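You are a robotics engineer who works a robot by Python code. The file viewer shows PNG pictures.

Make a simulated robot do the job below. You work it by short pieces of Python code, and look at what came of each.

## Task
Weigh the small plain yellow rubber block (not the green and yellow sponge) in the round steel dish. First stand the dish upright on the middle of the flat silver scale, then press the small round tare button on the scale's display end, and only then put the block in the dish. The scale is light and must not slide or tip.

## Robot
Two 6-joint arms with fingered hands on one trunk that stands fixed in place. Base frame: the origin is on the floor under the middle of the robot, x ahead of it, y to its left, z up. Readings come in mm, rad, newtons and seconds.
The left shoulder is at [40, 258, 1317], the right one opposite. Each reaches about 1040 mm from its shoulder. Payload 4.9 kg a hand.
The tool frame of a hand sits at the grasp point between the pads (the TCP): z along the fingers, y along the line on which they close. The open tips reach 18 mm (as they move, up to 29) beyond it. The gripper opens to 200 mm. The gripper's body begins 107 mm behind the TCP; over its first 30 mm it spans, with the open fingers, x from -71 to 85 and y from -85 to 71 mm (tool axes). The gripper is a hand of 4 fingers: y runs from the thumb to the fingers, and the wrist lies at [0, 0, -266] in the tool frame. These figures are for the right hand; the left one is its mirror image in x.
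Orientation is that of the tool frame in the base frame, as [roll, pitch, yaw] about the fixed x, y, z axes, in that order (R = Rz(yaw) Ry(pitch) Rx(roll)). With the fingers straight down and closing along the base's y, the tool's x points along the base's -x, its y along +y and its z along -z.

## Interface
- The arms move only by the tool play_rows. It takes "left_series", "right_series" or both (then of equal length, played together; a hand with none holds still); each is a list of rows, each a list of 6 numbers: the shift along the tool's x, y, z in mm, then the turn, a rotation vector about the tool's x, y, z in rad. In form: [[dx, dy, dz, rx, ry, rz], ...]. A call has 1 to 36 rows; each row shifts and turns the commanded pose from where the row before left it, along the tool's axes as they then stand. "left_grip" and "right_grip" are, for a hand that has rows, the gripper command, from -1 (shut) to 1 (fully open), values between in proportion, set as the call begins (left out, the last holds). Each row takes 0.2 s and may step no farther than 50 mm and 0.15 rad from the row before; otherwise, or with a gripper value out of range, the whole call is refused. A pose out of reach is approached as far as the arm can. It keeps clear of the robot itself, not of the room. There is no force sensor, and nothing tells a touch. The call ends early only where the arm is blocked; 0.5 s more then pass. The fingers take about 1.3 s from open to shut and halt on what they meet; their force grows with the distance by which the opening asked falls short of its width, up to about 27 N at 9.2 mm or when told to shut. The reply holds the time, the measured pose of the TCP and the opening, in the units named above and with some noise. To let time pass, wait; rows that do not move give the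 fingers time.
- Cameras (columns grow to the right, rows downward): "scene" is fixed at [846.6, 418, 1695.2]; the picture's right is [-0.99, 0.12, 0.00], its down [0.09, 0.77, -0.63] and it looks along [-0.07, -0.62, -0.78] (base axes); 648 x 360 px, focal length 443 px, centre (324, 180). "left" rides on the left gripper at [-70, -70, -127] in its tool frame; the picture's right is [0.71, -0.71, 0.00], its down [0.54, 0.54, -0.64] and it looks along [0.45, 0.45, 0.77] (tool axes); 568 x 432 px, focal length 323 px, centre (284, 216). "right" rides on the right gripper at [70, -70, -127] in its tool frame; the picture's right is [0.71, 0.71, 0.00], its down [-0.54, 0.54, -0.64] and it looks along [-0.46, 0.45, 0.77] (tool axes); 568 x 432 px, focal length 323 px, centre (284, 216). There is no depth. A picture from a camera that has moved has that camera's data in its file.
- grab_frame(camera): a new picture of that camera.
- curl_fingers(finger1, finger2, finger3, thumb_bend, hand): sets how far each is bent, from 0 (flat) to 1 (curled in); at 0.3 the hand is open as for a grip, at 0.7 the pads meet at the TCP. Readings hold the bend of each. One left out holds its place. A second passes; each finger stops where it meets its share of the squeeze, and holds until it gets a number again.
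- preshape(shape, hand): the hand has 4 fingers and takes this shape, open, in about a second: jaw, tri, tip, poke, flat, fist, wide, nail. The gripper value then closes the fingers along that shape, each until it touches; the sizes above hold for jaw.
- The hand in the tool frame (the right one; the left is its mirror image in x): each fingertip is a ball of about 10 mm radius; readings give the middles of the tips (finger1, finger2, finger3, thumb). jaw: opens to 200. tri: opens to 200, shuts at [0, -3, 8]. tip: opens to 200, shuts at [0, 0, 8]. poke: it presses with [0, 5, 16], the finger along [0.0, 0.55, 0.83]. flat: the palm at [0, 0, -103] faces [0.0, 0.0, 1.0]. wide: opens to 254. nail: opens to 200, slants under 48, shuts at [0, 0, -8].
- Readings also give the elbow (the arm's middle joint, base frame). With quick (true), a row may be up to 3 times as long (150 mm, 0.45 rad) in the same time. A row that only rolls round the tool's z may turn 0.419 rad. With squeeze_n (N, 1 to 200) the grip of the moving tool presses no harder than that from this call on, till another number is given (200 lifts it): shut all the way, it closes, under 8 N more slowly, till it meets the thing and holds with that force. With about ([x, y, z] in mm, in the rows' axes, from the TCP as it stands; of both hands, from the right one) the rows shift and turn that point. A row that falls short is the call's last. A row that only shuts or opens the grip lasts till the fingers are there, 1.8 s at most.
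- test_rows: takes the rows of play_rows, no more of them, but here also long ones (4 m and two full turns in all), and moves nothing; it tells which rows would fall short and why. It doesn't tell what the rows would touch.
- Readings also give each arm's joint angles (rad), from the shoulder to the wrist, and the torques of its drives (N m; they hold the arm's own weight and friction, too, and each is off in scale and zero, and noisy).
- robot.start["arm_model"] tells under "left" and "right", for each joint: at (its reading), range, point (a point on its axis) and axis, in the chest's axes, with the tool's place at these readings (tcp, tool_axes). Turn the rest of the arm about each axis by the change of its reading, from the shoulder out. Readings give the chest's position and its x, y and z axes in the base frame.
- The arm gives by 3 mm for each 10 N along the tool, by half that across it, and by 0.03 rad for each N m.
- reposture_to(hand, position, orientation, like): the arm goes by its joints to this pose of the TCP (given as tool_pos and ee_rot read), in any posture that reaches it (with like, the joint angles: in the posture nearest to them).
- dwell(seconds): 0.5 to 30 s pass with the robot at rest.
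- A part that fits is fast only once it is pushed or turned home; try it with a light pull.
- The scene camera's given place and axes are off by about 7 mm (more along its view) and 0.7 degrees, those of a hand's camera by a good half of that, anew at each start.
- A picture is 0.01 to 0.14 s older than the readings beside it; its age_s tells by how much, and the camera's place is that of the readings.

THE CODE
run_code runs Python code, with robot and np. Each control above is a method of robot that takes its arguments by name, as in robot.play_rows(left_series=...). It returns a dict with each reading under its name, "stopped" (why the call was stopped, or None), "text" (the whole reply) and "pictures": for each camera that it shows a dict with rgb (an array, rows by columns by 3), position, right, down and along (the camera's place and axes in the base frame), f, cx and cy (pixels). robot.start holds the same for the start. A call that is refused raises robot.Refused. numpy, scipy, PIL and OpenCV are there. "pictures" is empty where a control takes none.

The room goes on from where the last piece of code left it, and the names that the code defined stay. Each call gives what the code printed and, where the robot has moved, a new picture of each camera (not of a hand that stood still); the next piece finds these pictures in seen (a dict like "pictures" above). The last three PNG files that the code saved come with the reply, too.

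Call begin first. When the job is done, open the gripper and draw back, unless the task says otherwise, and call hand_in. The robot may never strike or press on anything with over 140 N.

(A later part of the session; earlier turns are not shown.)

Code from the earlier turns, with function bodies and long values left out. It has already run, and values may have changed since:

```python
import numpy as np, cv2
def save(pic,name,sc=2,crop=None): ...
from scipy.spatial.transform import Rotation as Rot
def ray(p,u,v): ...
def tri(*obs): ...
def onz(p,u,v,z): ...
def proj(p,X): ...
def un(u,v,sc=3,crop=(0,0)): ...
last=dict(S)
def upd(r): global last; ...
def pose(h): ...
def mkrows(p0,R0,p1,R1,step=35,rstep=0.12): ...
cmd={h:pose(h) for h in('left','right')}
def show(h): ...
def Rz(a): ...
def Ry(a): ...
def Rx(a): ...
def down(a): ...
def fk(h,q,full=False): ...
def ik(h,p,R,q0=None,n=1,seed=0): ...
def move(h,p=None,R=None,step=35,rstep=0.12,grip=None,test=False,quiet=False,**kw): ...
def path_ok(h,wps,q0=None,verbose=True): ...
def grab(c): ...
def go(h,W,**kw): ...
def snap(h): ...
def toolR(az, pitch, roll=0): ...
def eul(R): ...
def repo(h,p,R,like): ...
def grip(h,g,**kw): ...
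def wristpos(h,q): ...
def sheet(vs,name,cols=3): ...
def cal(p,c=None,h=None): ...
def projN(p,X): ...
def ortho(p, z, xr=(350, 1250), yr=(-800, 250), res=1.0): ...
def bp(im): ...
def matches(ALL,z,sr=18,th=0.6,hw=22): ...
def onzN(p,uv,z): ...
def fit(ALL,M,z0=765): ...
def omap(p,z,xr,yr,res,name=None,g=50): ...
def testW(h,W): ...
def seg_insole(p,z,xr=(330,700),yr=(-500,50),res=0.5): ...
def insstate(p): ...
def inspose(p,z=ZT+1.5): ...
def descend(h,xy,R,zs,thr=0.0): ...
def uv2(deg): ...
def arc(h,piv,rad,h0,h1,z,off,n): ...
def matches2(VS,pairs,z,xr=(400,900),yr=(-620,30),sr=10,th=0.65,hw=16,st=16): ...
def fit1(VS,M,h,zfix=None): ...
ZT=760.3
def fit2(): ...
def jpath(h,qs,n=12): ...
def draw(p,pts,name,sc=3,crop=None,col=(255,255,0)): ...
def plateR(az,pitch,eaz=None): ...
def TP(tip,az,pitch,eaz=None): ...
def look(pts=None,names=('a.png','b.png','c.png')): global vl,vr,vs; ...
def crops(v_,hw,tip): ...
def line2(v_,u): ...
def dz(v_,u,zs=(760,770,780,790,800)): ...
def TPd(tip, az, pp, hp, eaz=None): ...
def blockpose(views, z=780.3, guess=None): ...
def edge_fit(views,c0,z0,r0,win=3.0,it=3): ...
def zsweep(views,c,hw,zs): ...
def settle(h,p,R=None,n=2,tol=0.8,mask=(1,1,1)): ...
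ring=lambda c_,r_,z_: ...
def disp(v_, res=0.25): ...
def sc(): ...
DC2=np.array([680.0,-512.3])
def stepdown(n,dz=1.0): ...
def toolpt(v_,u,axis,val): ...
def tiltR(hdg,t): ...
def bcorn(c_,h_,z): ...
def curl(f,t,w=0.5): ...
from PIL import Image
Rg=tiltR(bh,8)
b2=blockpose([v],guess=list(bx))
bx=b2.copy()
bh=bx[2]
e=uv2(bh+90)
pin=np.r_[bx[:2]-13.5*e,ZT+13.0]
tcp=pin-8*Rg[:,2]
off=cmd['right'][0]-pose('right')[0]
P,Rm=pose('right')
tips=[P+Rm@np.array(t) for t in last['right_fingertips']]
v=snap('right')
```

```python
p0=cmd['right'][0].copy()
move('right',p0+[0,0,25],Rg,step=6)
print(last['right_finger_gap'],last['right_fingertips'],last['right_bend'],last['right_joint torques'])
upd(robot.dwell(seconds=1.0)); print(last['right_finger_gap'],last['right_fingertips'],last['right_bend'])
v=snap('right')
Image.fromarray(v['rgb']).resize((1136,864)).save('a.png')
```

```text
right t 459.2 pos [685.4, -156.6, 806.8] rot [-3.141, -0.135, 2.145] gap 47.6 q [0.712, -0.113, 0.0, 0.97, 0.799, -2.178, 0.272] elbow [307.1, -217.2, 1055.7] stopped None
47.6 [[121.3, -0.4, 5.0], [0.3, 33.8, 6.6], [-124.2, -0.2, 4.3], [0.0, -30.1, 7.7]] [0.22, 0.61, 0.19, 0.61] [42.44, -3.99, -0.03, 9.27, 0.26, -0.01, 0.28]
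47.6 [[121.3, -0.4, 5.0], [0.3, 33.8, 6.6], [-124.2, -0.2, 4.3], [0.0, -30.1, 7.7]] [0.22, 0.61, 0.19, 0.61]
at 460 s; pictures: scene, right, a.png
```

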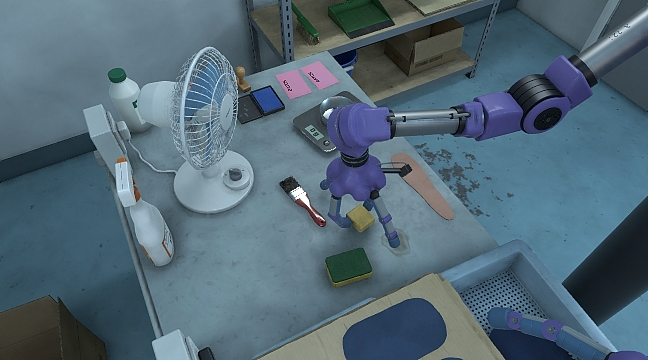

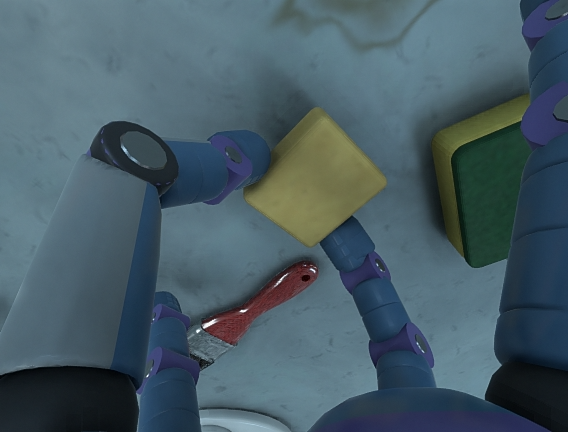

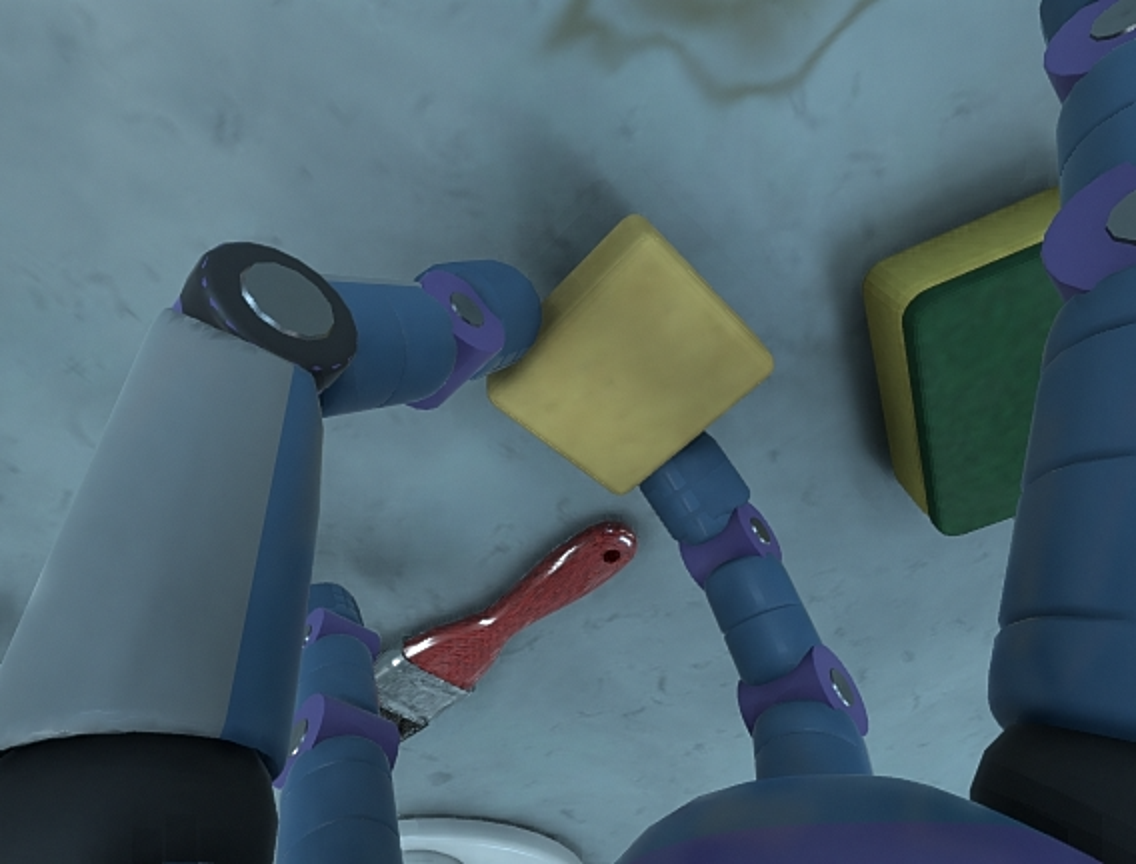

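```python
tp=np.array(last['right_fingertips']); mid=(tp[1]+tp[3])/2
# block in the tool frame (from the pose at the moment of the grasp)
Pg=np.array([686.9,-159.0,782.0]); Rgm=Rot.from_euler('xyz',[-3.141,-0.119,2.141]).as_matrix()
Bt=(np.array(bcorn(bx[:2],bx[2],ZT)+bcorn(bx[:2],bx[2],780.3))-Pg)@Rgm
v=snap('right'); P,Rm=pose('right')
draw(v,list(Bt@Rm.T+P),'a.png',sc=2)
for t in(-20,-22,-24):
    Rr=tiltR(32,t); e2=uv2(122)
    pinr=np.r_[DC2-5*e2,819.5]; T=pinr-Rr@mid
    B=Bt@Rr.T+T
    print(t,'tcp',T.round(1),'tips',(tp@Rr.T+T).round(1).tolist())
    print('  block r',np.linalg.norm(B[:,:2]-DC2,axis=1).round(1),'z',B[:,2].round(1),'e',((B[:,:2]-DC2)@e2).round(1))
Rr=tiltR(32,-22); T=np.r_[DC2-5*e2,819.5]-Rr@mid
W=[(np.array([685,-165,870.]),Rg),(np.array([680,-260,890.]),tiltR(32,-5)),(np.array([675,-370,890.]),Rr),(np.r_[T[:2],890],Rr),(T,Rr)]
path_ok('right',W)
```

```text
-20 tcp [ 679.9 -515.6  826.3] tips [[620.0, -420.6, 780.1], [709.6, -499.3, 820.0], [742.3, -615.9, 864.7], [655.7, -533.8, 819.0]]
  block r [33.9 35.9 30.9 33.1 28.9 42.6 25.3 40.3] z [811.7 788.  811.7 788.  829.5 805.8 829.6 805.8] e [-22.   25.  -22.   24.9 -13.   34.  -13.   34. ]
-22 tcp [ 679.7 -515.4  826.2] tips [[620.8, -421.8, 776.1], [709.6, -499.3, 820.0], [741.4, -614.5, 868.7], [655.7, -533.8, 819.0]]
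  block r [34.1 35.1 31.1 32.3 28.7 42.2 25.1 39.9] z [812.3 786.9 812.3 787.  829.8 804.5 829.8 804.5] e [-22.3  23.8 -22.3  23.8 -12.6  33.5 -12.6  33.5]
-24 tcp [ 679.6 -515.2  826.1] tips [[621.6, -423.1, 772.2], [709.6, -499.3, 819.9], [740.5, -613.0, 872.7], [655.7, -533.8, 819.1]]
  block r [34.2 34.3 31.3 31.4 28.6 41.8 24.9 39.4] z [812.9 786.  812.9 786.  830.1 803.1 830.1 803.2] e [-22.5  22.7 -22.5  22.7 -12.2  32.9 -12.2  32.9]
[ 685. -165.  870.] [ 0.735 -0.106  0.     1.091  0.979 -2.431  0.453] worst 0 elbow [ 312. -219. 1064.]
[ 680. -260.  890.] [ 0.634 -0.036  0.     1.321  0.843 -2.458  0.376] worst 0 elbow [ 287. -245. 1036.]
[ 675. -370.  890.] [ 0.496  0.062  0.     1.492  0.51  -2.203  0.114] worst 0 elbow [ 245. -282. 1005.]
[ 679.735 -515.367  890.   ] [ 0.529  0.364  0.     1.371  0.718 -2.059 -0.009] worst 0 elbow [ 244. -391. 1032.]
[ 679.735 -515.367  826.186] [ 0.491  0.337  0.     1.272  0.594 -1.863 -0.092] worst 0 elbow [ 234. -382. 1022.]
at 460 s; pictures: a.png
```

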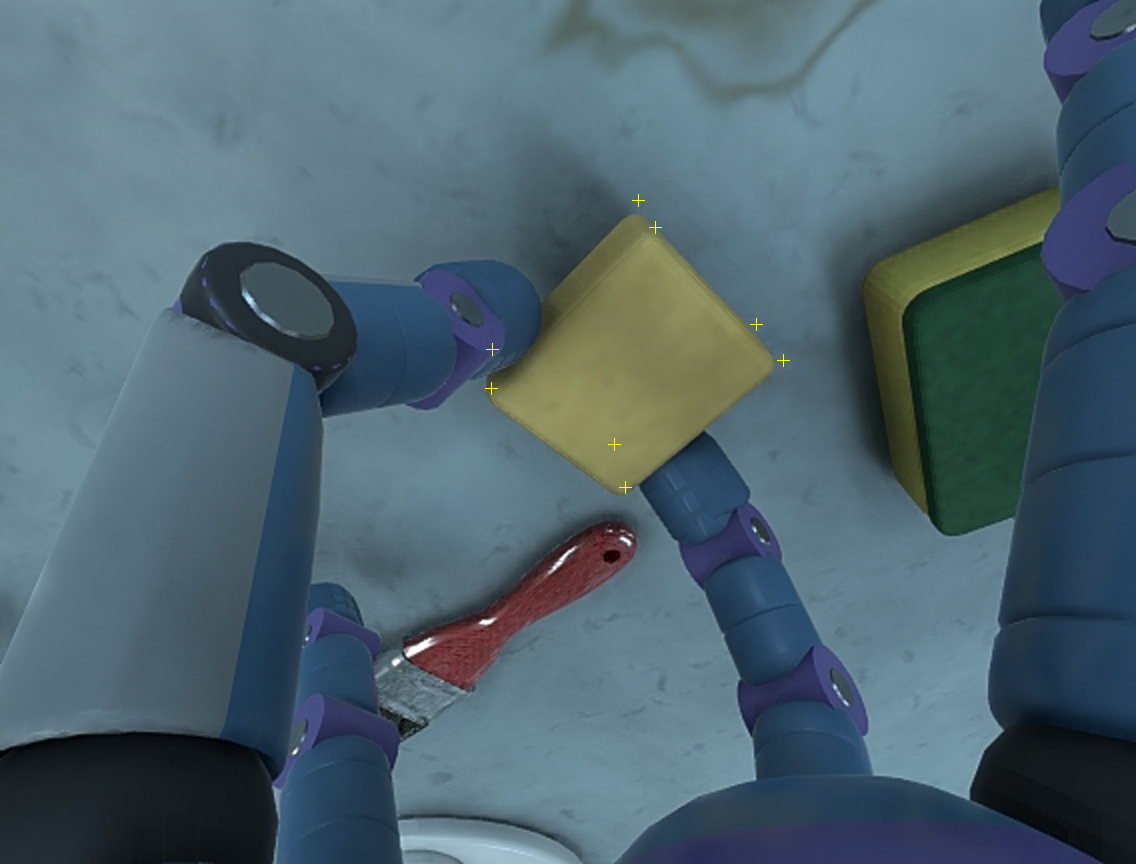

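```python
go('right',W[:4],step=18,rstep=0.06)
print(last['right_finger_gap'],last['right_fingertips'])
v=snap('right'); P,Rm=pose('right')
draw(v,list(Bt@Rm.T+P)+list(ring(DC2,53.2,817.8)),'a.png',sc=2)
s=sc(); Image.fromarray(s['rgb'][60:220,240:440]).resize((1000,800),Image.BICUBIC).save('b.png')
```

```text
right t 467.2 pos [684.3, -515.3, 891.5] rot [3.141, 0.387, 2.134] gap 47.6 q [0.539, 0.361, 0.0, 1.36, 0.707, -2.047, -0.021] elbow [247.5, -389.3, 1034.6] stopped None
47.6 [[121.3, -0.4, 5.0], [0.3, 33.8, 6.6], [-124.2, -0.2, 4.3], [0.1, -30.0, 6.9]]
at 467 s; pictures: scene, right, a.png, b.png
```

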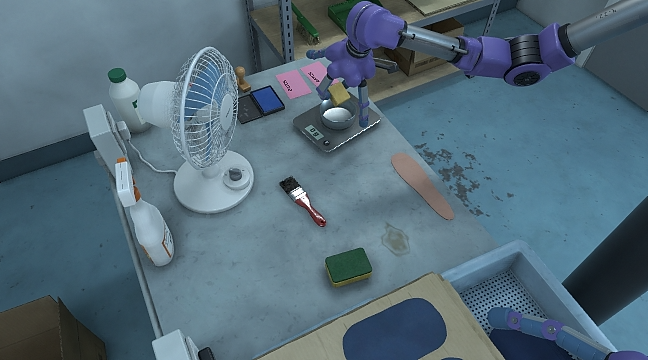

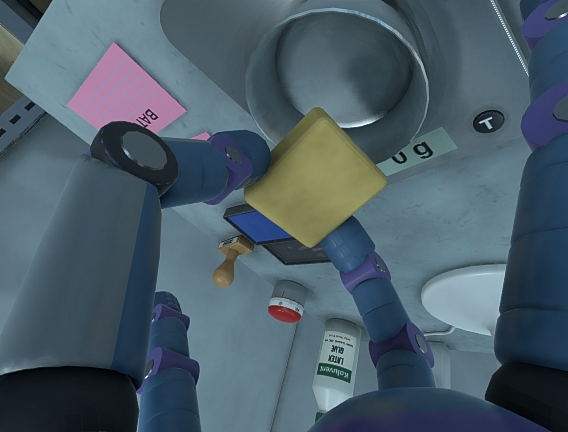

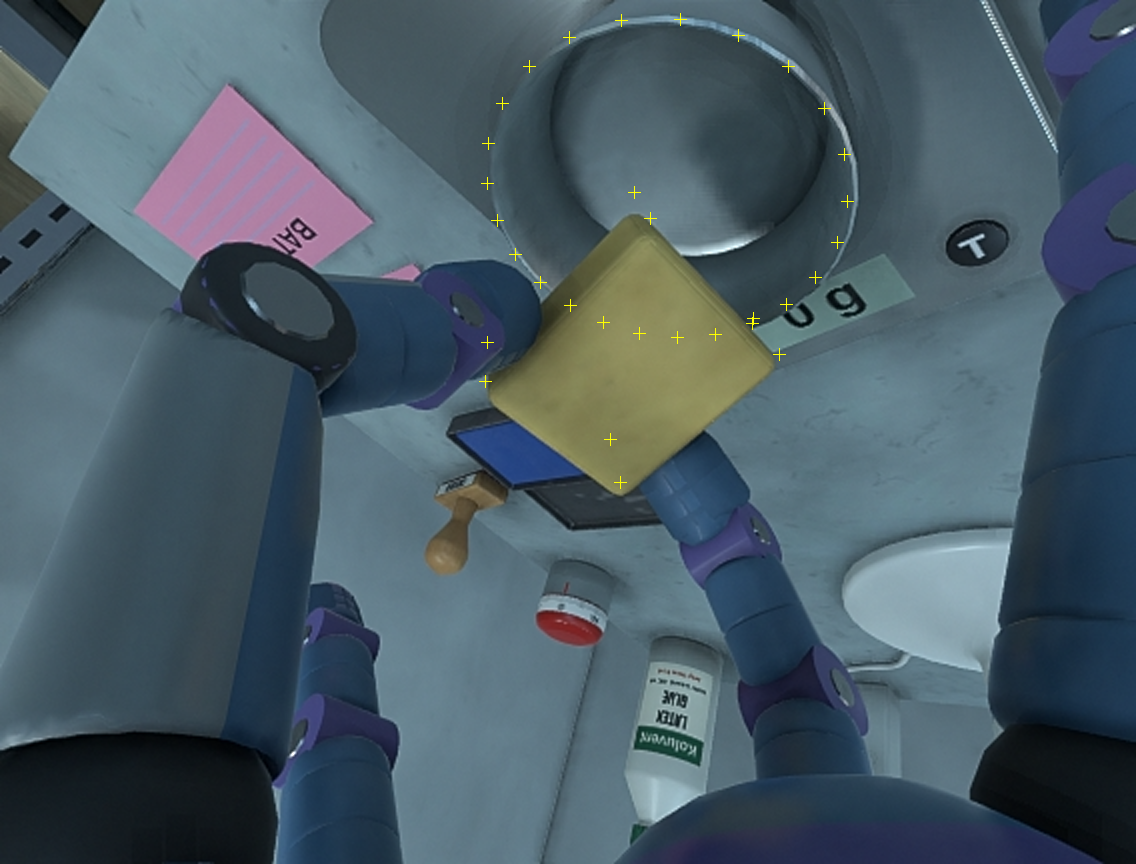

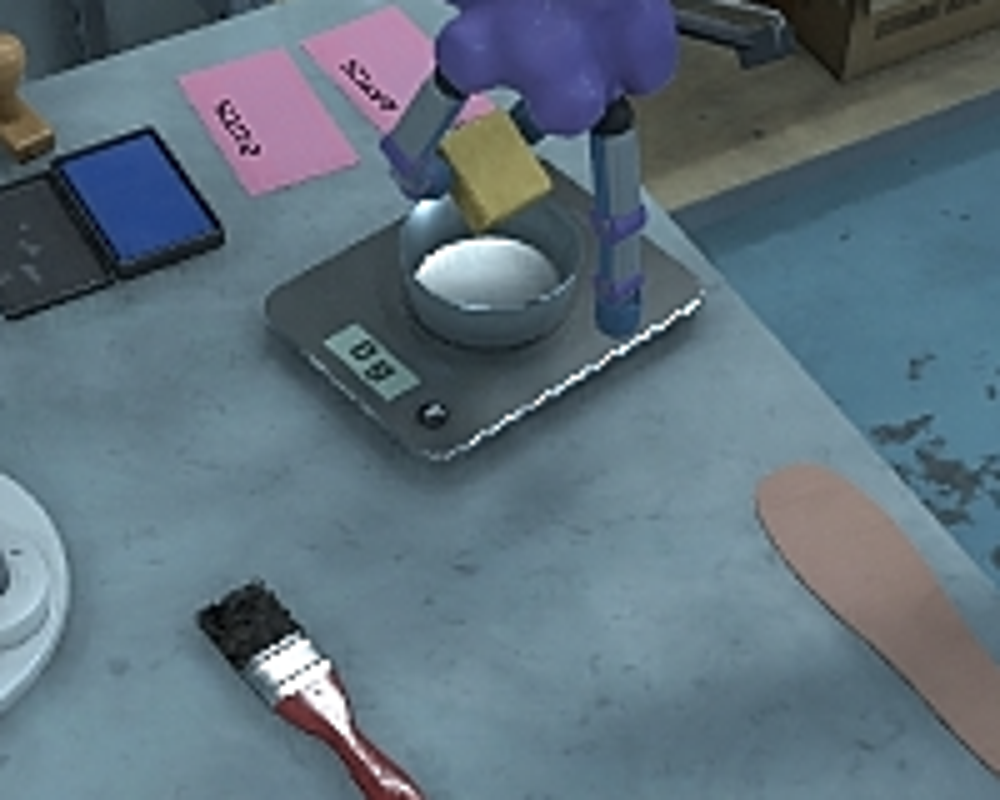

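```python
move('right',T+[-3,0,35],Rr,step=10)
settle('right',T+[0,0,18],Rr,n=3)
def chk(nm=True):
    v=snap('right'); P,Rm=pose('right'); tp=np.array(last['right_fingertips'])
    B=Bt@Rm.T+P; tw=tp@Rm.T+P
    print('tips',tw.round(1).tolist(),'r',np.linalg.norm(tw[:,:2]-DC2,axis=1).round(1),'block z',B[:,2].min().round(1),'r',np.linalg.norm(B[:,:2]-DC2,axis=1).max().round(1),'tq',last['right_joint torques'])
    if nm:
        draw(v,list(ring(DC2,53.2,817.8)),'a.png',sc=2)
        s=sc(); Image.fromarray(s['rgb'][60:180,270:420]).resize((1050,840),Image.BICUBIC).save('b.png')
    return v
v=chk()
```

```text
right t 468.1 pos [681.5, -514.2, 860.8] rot [3.141, 0.387, 2.134] gap 47.6 q [0.508, 0.349, 0.0, 1.332, 0.654, -1.965, -0.054] elbow [238.6, -384.8, 1027.7] stopped None
right t 470.0 pos [679.1, -517.4, 843.3] rot [3.14, 0.389, 2.132] gap 47.6 q [0.49, 0.351, 0.0, 1.312, 0.63, -1.915, -0.075] elbow [234.6, -383.6, 1020.4] stopped None
tips [[620.0, -424.2, 792.7], [710.1, -502.8, 837.3], [741.5, -617.1, 890.0], [655.4, -536.1, 835.7]] r [106.6  31.6 121.5  34.2] block z 803.9 r 42.1 tq [36.32, 8.2, 0.07, 9.58, -0.42, -0.15, 0.16]
at 470 s; pictures: scene, right, a.png, b.png
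```

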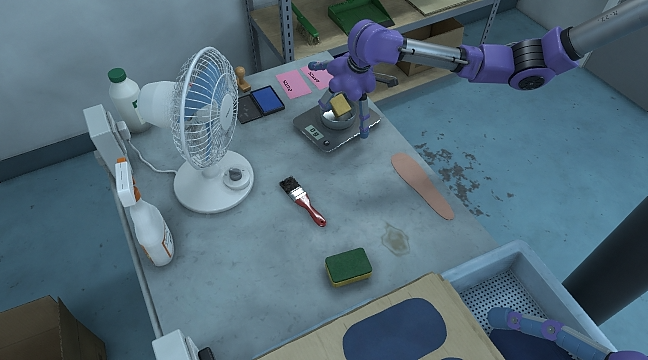

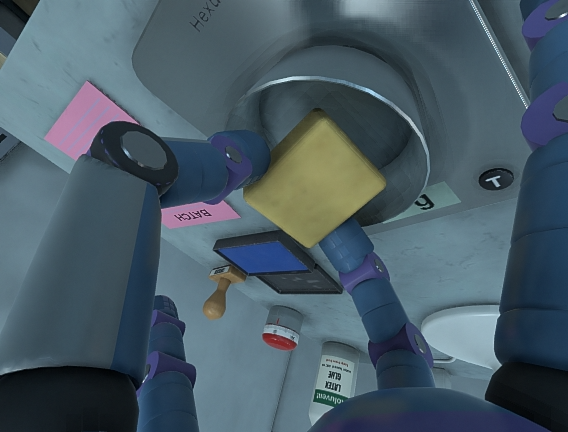

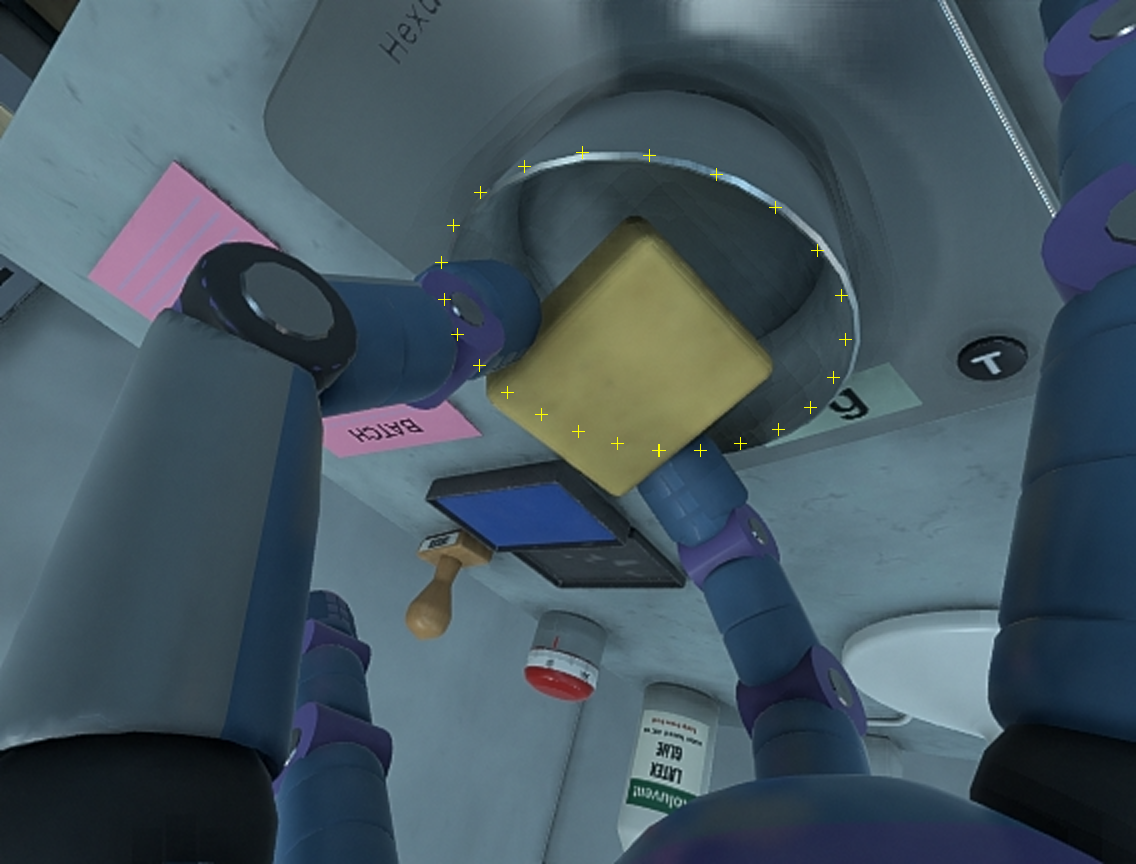

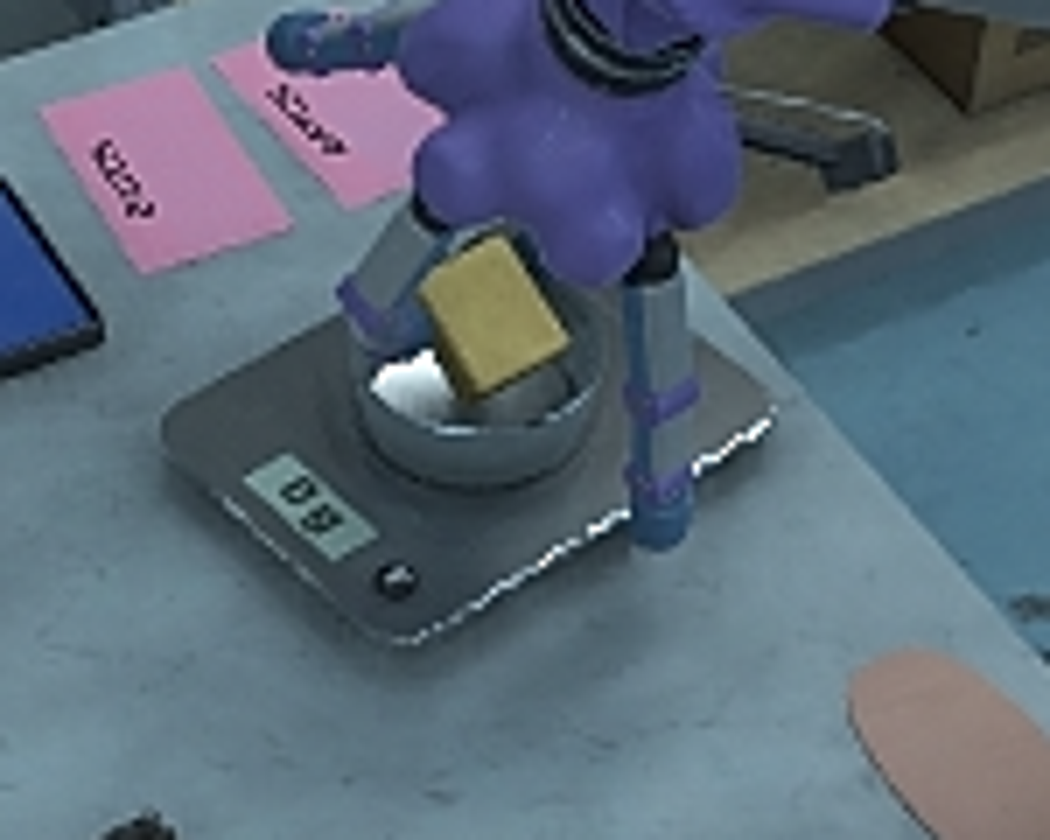

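```python
T2=T+[0.6,1.8,0]
move('right',cmd['right'][0]+[1.0,3.0,-7],Rr,step=3)
d=(T2+[0,0,5])-pose('right')[0]
move('right',cmd['right'][0]+d*[0.6,0.6,0.9],Rr,step=2)
v=chk()
```

```text
right t 470.8 pos [679.6, -513.5, 838.4] rot [-3.141, 0.389, 2.132] gap 47.6 q [0.492, 0.34, 0.0, 1.299, 0.613, -1.897, -0.08] elbow [234.4, -383.0, 1019.8] stopped None
right t 471.9 pos [680.4, -514.3, 833.3] rot [3.14, 0.388, 2.133] gap 47.6 q [0.49, 0.337, 0.0, 1.286, 0.599, -1.876, -0.089] elbow [232.1, -380.5, 1023.4] stopped None
tips [[621.2, -421.1, 782.8], [710.2, -497.2, 826.2], [742.9, -613.9, 879.9], [656.7, -533.0, 825.7]] r [108.5  33.7 119.5  31.1] block z 793.9 r 41.9 tq [35.9, 8.71, 0.19, 9.99, -0.34, 0.07, 0.15]
at 472 s; pictures: scene, right, a.png, b.png
```

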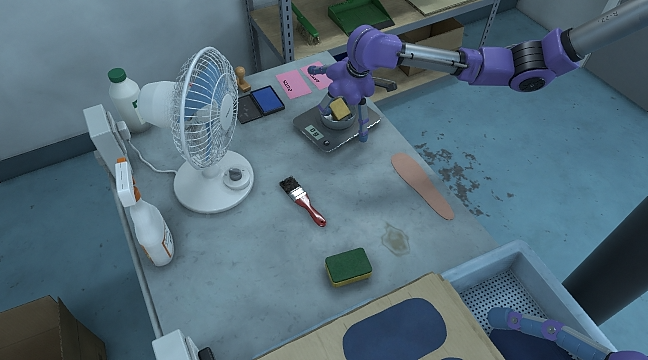

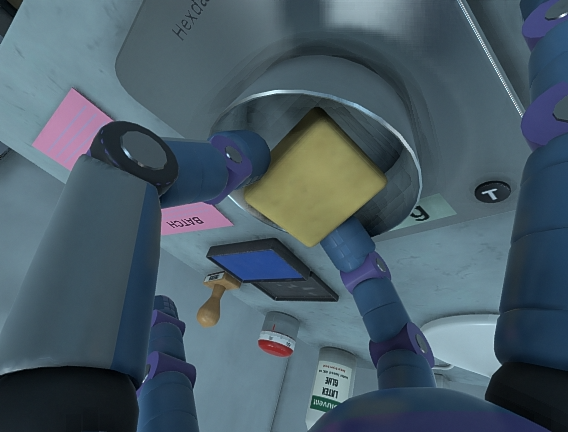

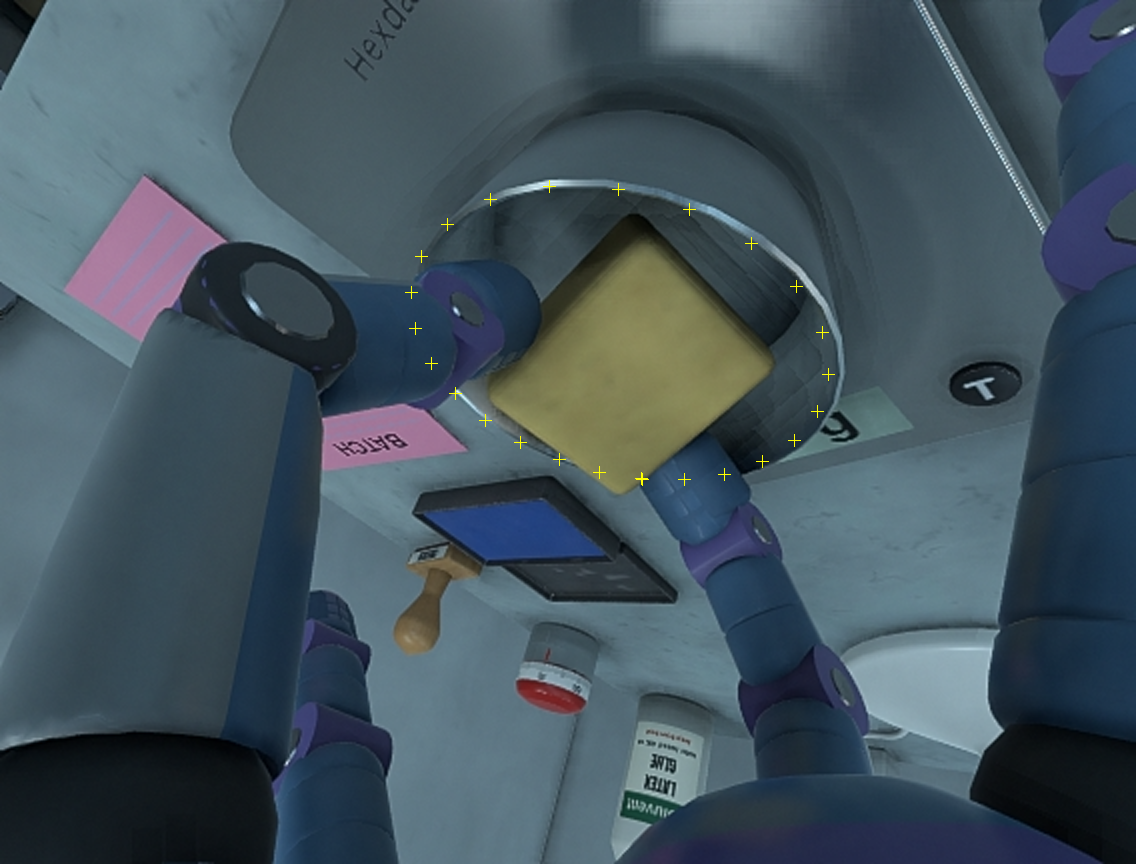

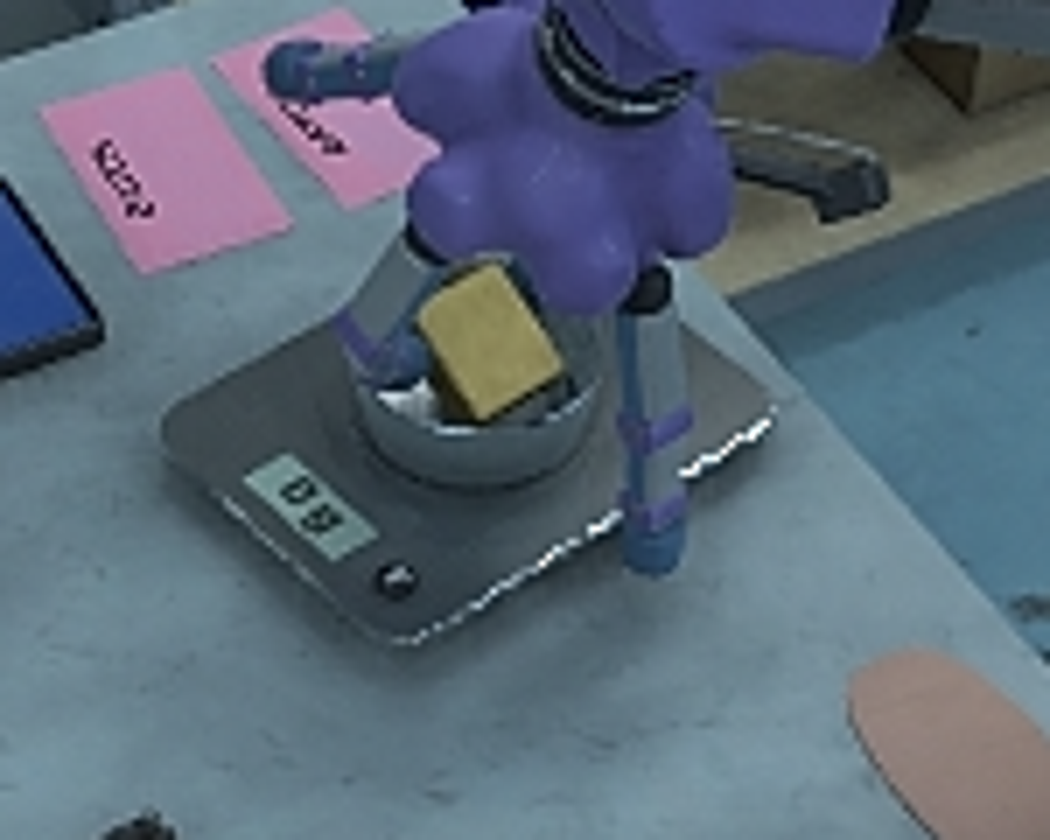

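```python
ims=[]
for k in range(3):
    move('right',cmd['right'][0]+[0,0.2,-2],Rr,step=2,quiet=True)
    chk(False); s=sc(); ims.append(np.asarray(Image.fromarray(s['rgb'][95:160,290:370]).resize((480,390),Image.BICUBIC)))
    dd=s['rgb'][122:142,303:326].astype(float)
    if k==0: d0=dd
    print('display change',np.abs(dd-d0).mean().round(2))
    if np.abs(dd-d0).mean()>7: break
Image.fromarray(np.hstack(ims)).save('c.png')
v=snap('right'); draw(v,[],'a.png',sc=2); show('right')
```

```text
tips [[622.3, -421.1, 779.6], [711.3, -497.2, 823.0], [744.0, -613.9, 876.7], [657.8, -533.0, 822.5]] r [107.9  34.7 120.1  30.3] block z 790.7 r 41.0 tq [35.49, 7.98, 0.19, 9.29, -0.38, 0.12, 0.19]
display change 0.0
tips [[621.7, -419.8, 778.1], [710.7, -495.9, 821.6], [743.4, -612.6, 875.2], [657.3, -531.7, 821.0]] r [109.3  34.8 118.7  29.9] block z 789.2 r 42.3 tq [36.0, 8.4, 0.34, 9.65, -0.51, 0.11, 0.11]
display change 0.97
tips [[622.0, -419.9, 776.5], [711.4, -496.5, 819.6], [743.7, -612.7, 873.6], [657.6, -531.8, 819.4]] r [109.1  35.2 118.9  29.7] block z 787.6 r 42.2 tq [35.96, 8.67, -0.27, 9.39, -0.46, 0.14, 0.12]
display change 1.08
right t 474.0 pos [681.2, -513.1, 827.0] rot [3.139, 0.388, 2.133] gap 47.6 q [0.489, 0.333, 0.0, 1.274, 0.586, -1.857, -0.098] elbow [234.2, -378.7, 1021.7] stopped None
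at 474 s; pictures: scene, right, c.png, a.png
```

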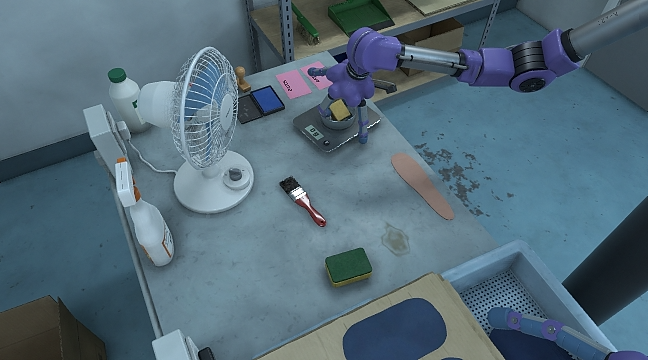

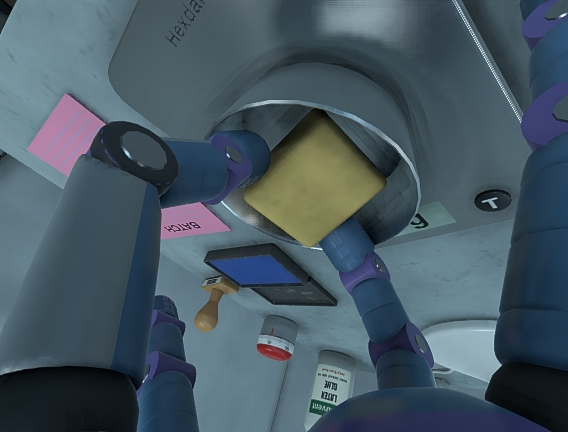

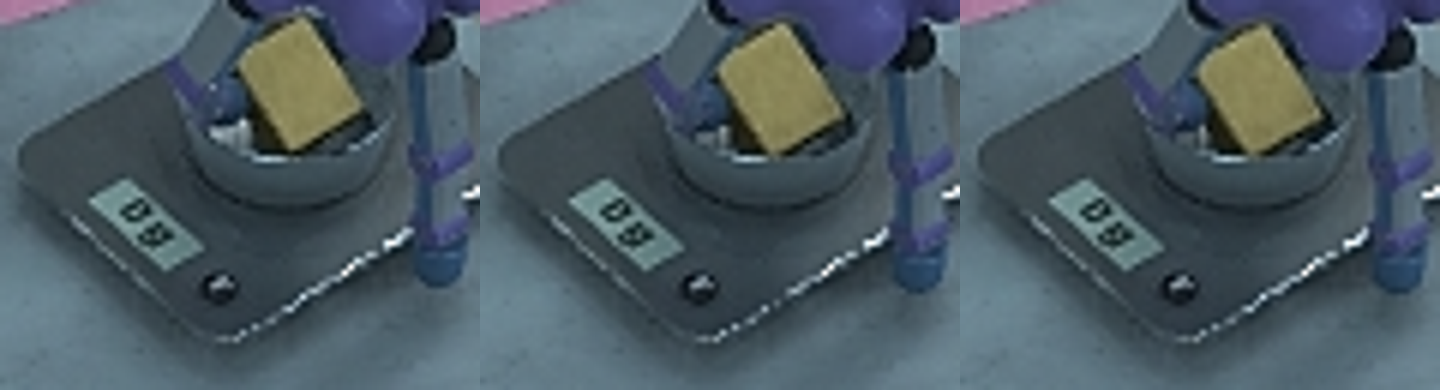

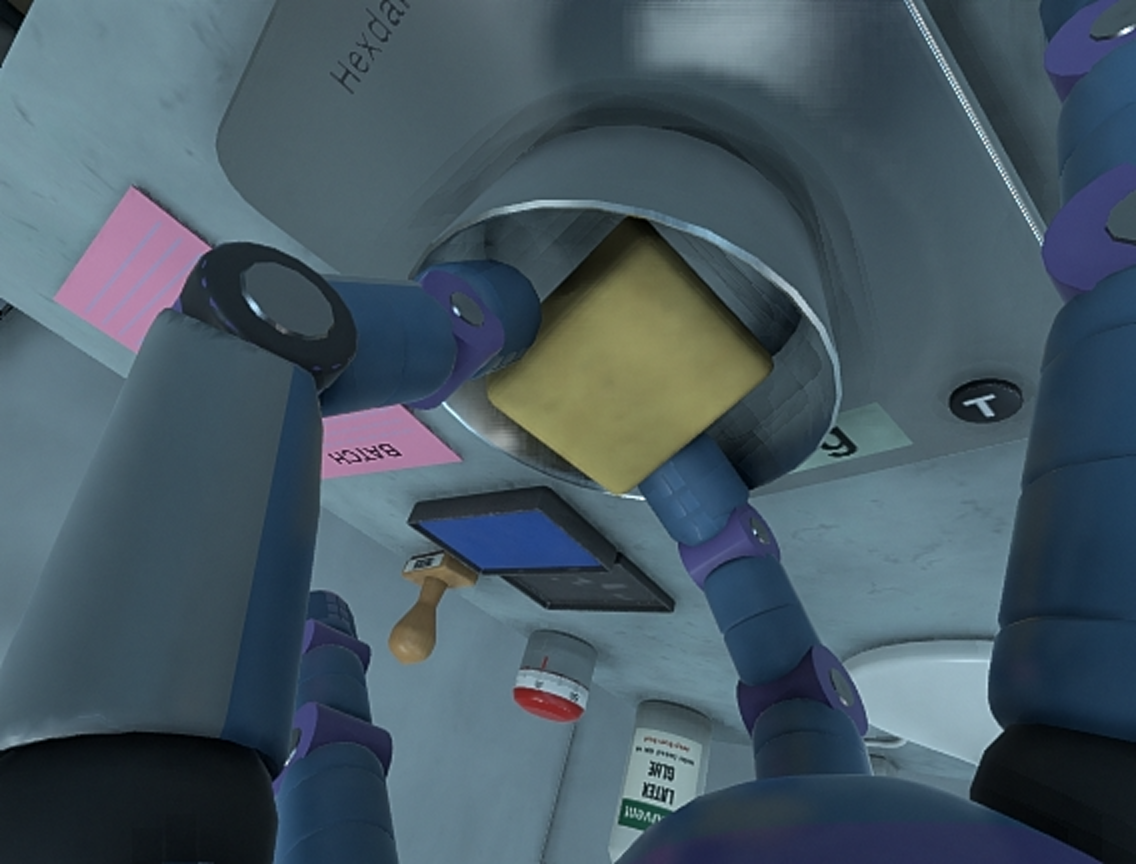

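```python
move('right',cmd['right'][0]+np.r_[-0.9*uv2(32),0],Rr,step=2,quiet=True)
grip('right',-0.475)
upd(robot.dwell(seconds=1.0))
v=chk(); print(last['right_finger_gap'],last['right_fingertips'])
```

```text
right gap 51.3 tips [[121.3, -0.4, 5.0], [-0.7, 36.0, 7.5], [-126.3, -0.4, 2.0], [1.1, -32.3, 7.4]] bend [0.22, 0.6, 0.18, 0.61]
tips [[622.9, -422.4, 774.7], [714.3, -499.4, 818.6], [742.5, -611.5, 865.0], [655.6, -534.4, 817.8]] r [106.4  36.7 117.2  32.9] block z 785.8 r 39.9 tq [35.6, 7.68, 0.07, 9.29, -0.34, 0.04, 0.17]
51.3 [[121.3, -0.4, 5.0], [-0.7, 36.0, 7.5], [-119.9, 0.2, 6.0], [1.1, -32.3, 7.4]]
at 476 s; pictures: scene, right, a.png, b.png
```

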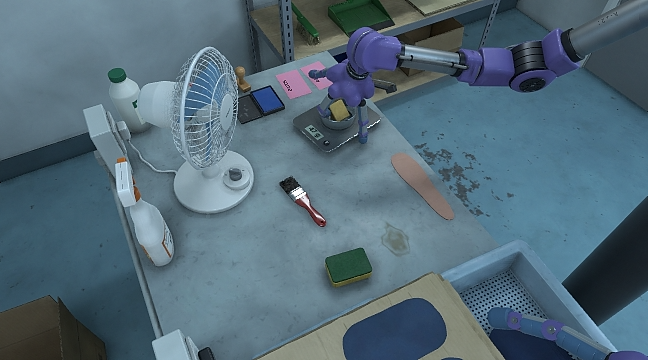

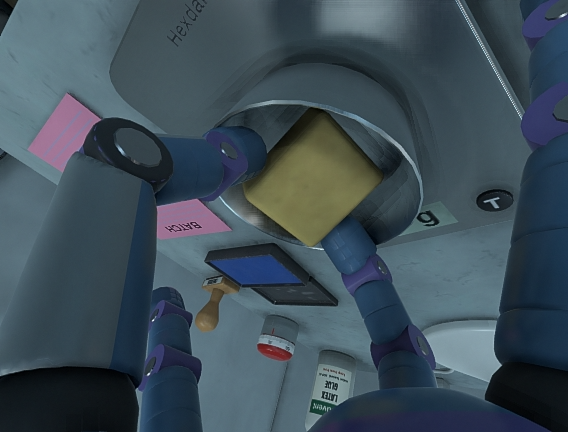

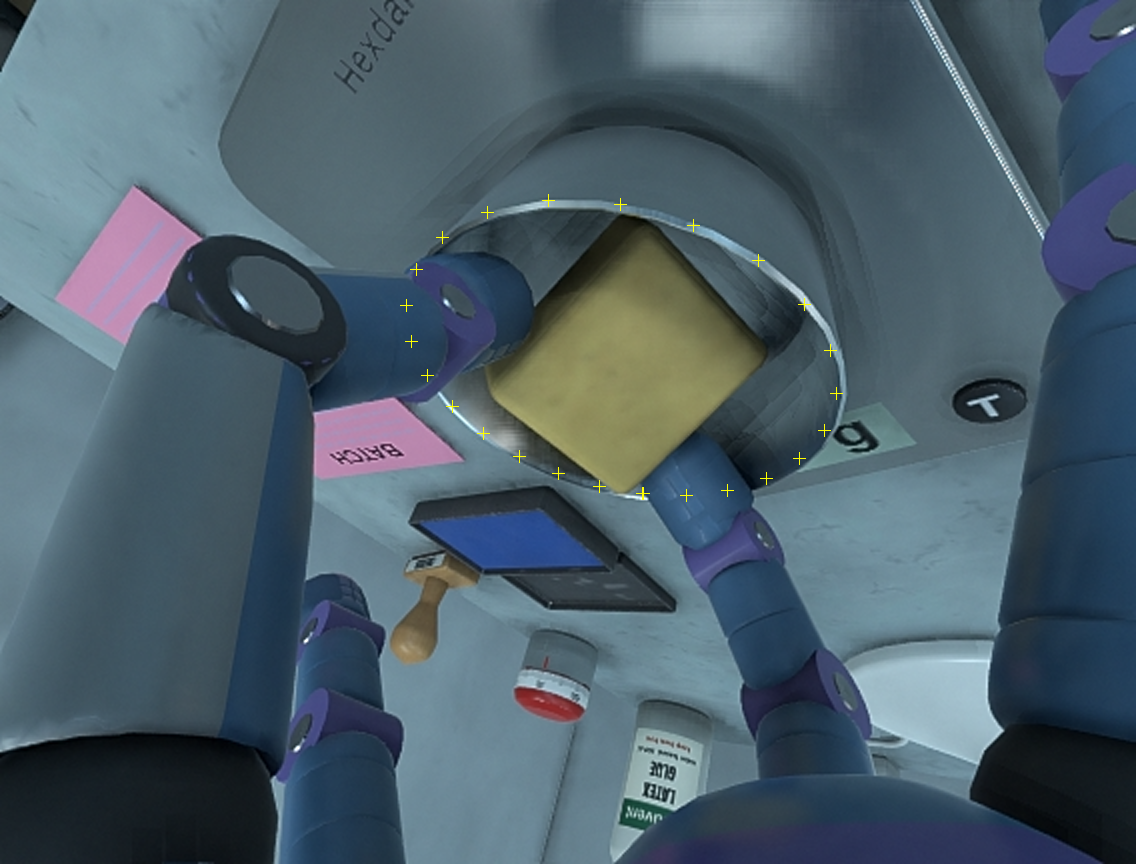

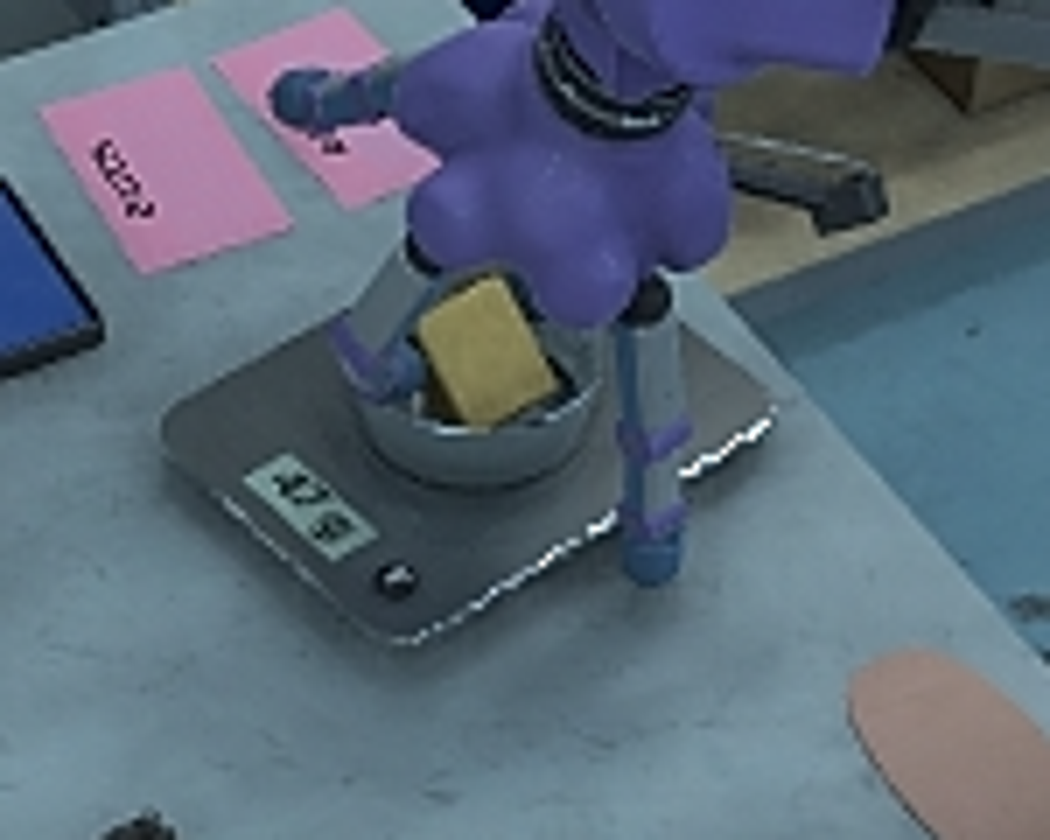

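```python
grip('right',-0.435)
upd(robot.dwell(seconds=1.0))
v=chk(); print(last['right_finger_gap'],last['right_fingertips'])
```

```text
right gap 56.4 tips [[121.3, -0.4, 5.0], [-0.4, 37.9, 6.8], [-119.9, 0.2, 6.0], [0.8, -34.4, 8.1]] bend [0.22, 0.59, 0.21, 0.6]
tips [[622.9, -422.3, 775.2], [716.2, -497.3, 819.6], [742.5, -611.4, 865.5], [654.2, -535.9, 817.8]] r [106.5  39.2 117.1  35. ] block z 786.2 r 39.9 tq [33.86, 8.38, -0.5, 9.36, -0.22, 0.12, 0.17]
55.3 [[121.3, -0.4, 5.0], [-0.2, 38.7, 6.9], [-119.9, 0.2, 6.0], [0.8, -34.4, 8.1]]
at 478 s; pictures: scene, right, a.png, b.png
```

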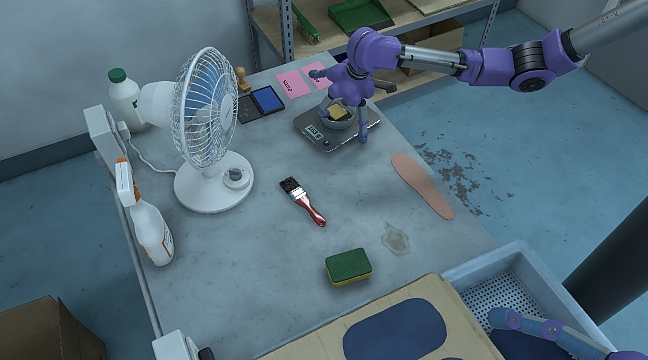

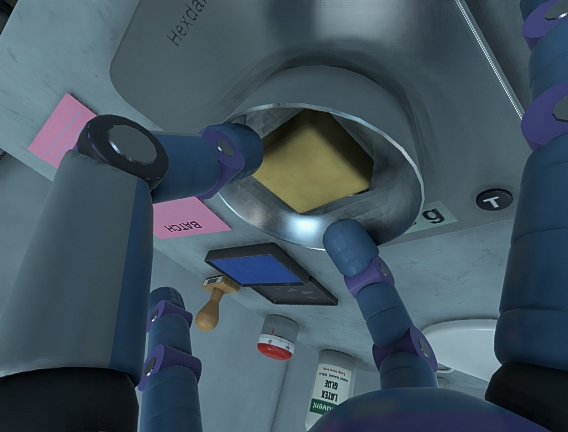

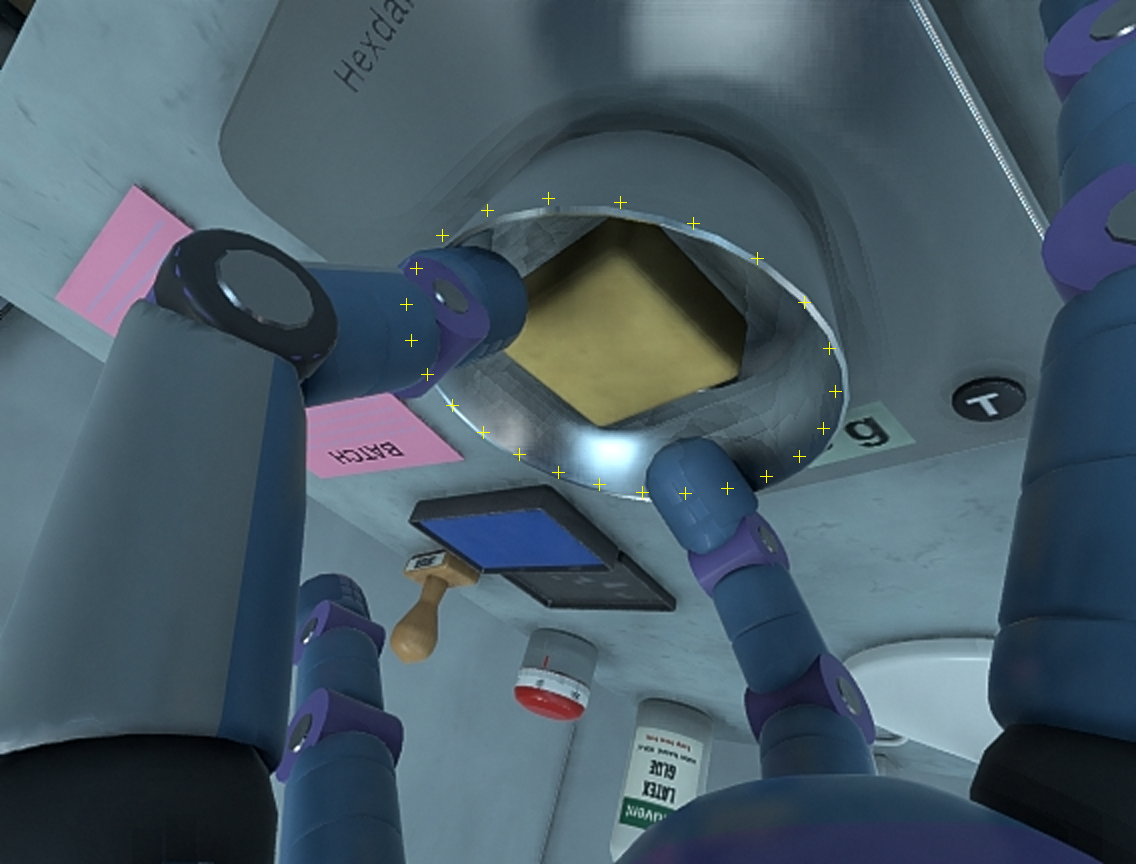

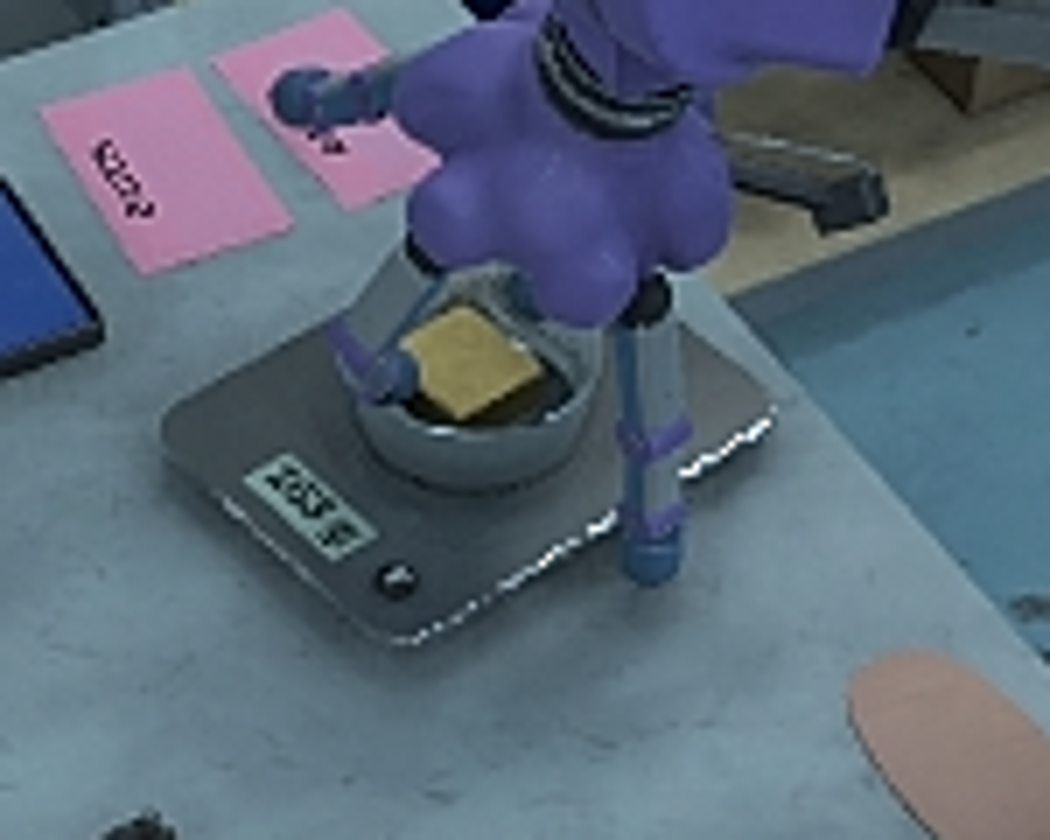

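```python
p0=cmd['right'][0].copy()
move('right',p0+[0,0,15],Rr,step=4,quiet=True)
move('right',p0+[0,0,85],Rr,step=15)
upd(robot.dwell(seconds=1.0))
v=chk()
```

```text
right t 480.6 pos [680.1, -513.5, 911.9] rot [3.137, 0.388, 2.132] gap 57.9 q [0.541, 0.37, 0.0, 1.407, 0.756, -2.121, 0.017] elbow [247.2, -391.7, 1033.0] stopped None
tips [[607.4, -396.8, 867.1], [714.5, -495.4, 903.6], [749.6, -623.7, 978.1], [650.5, -535.8, 903.5]] r [136.4  38.4 131.4  37.7] block z 871.7 r 42.2 tq [36.35, 8.21, 0.28, 9.06, -0.35, -0.09, 0.18]
at 482 s; pictures: scene, right, a.png, b.png
```

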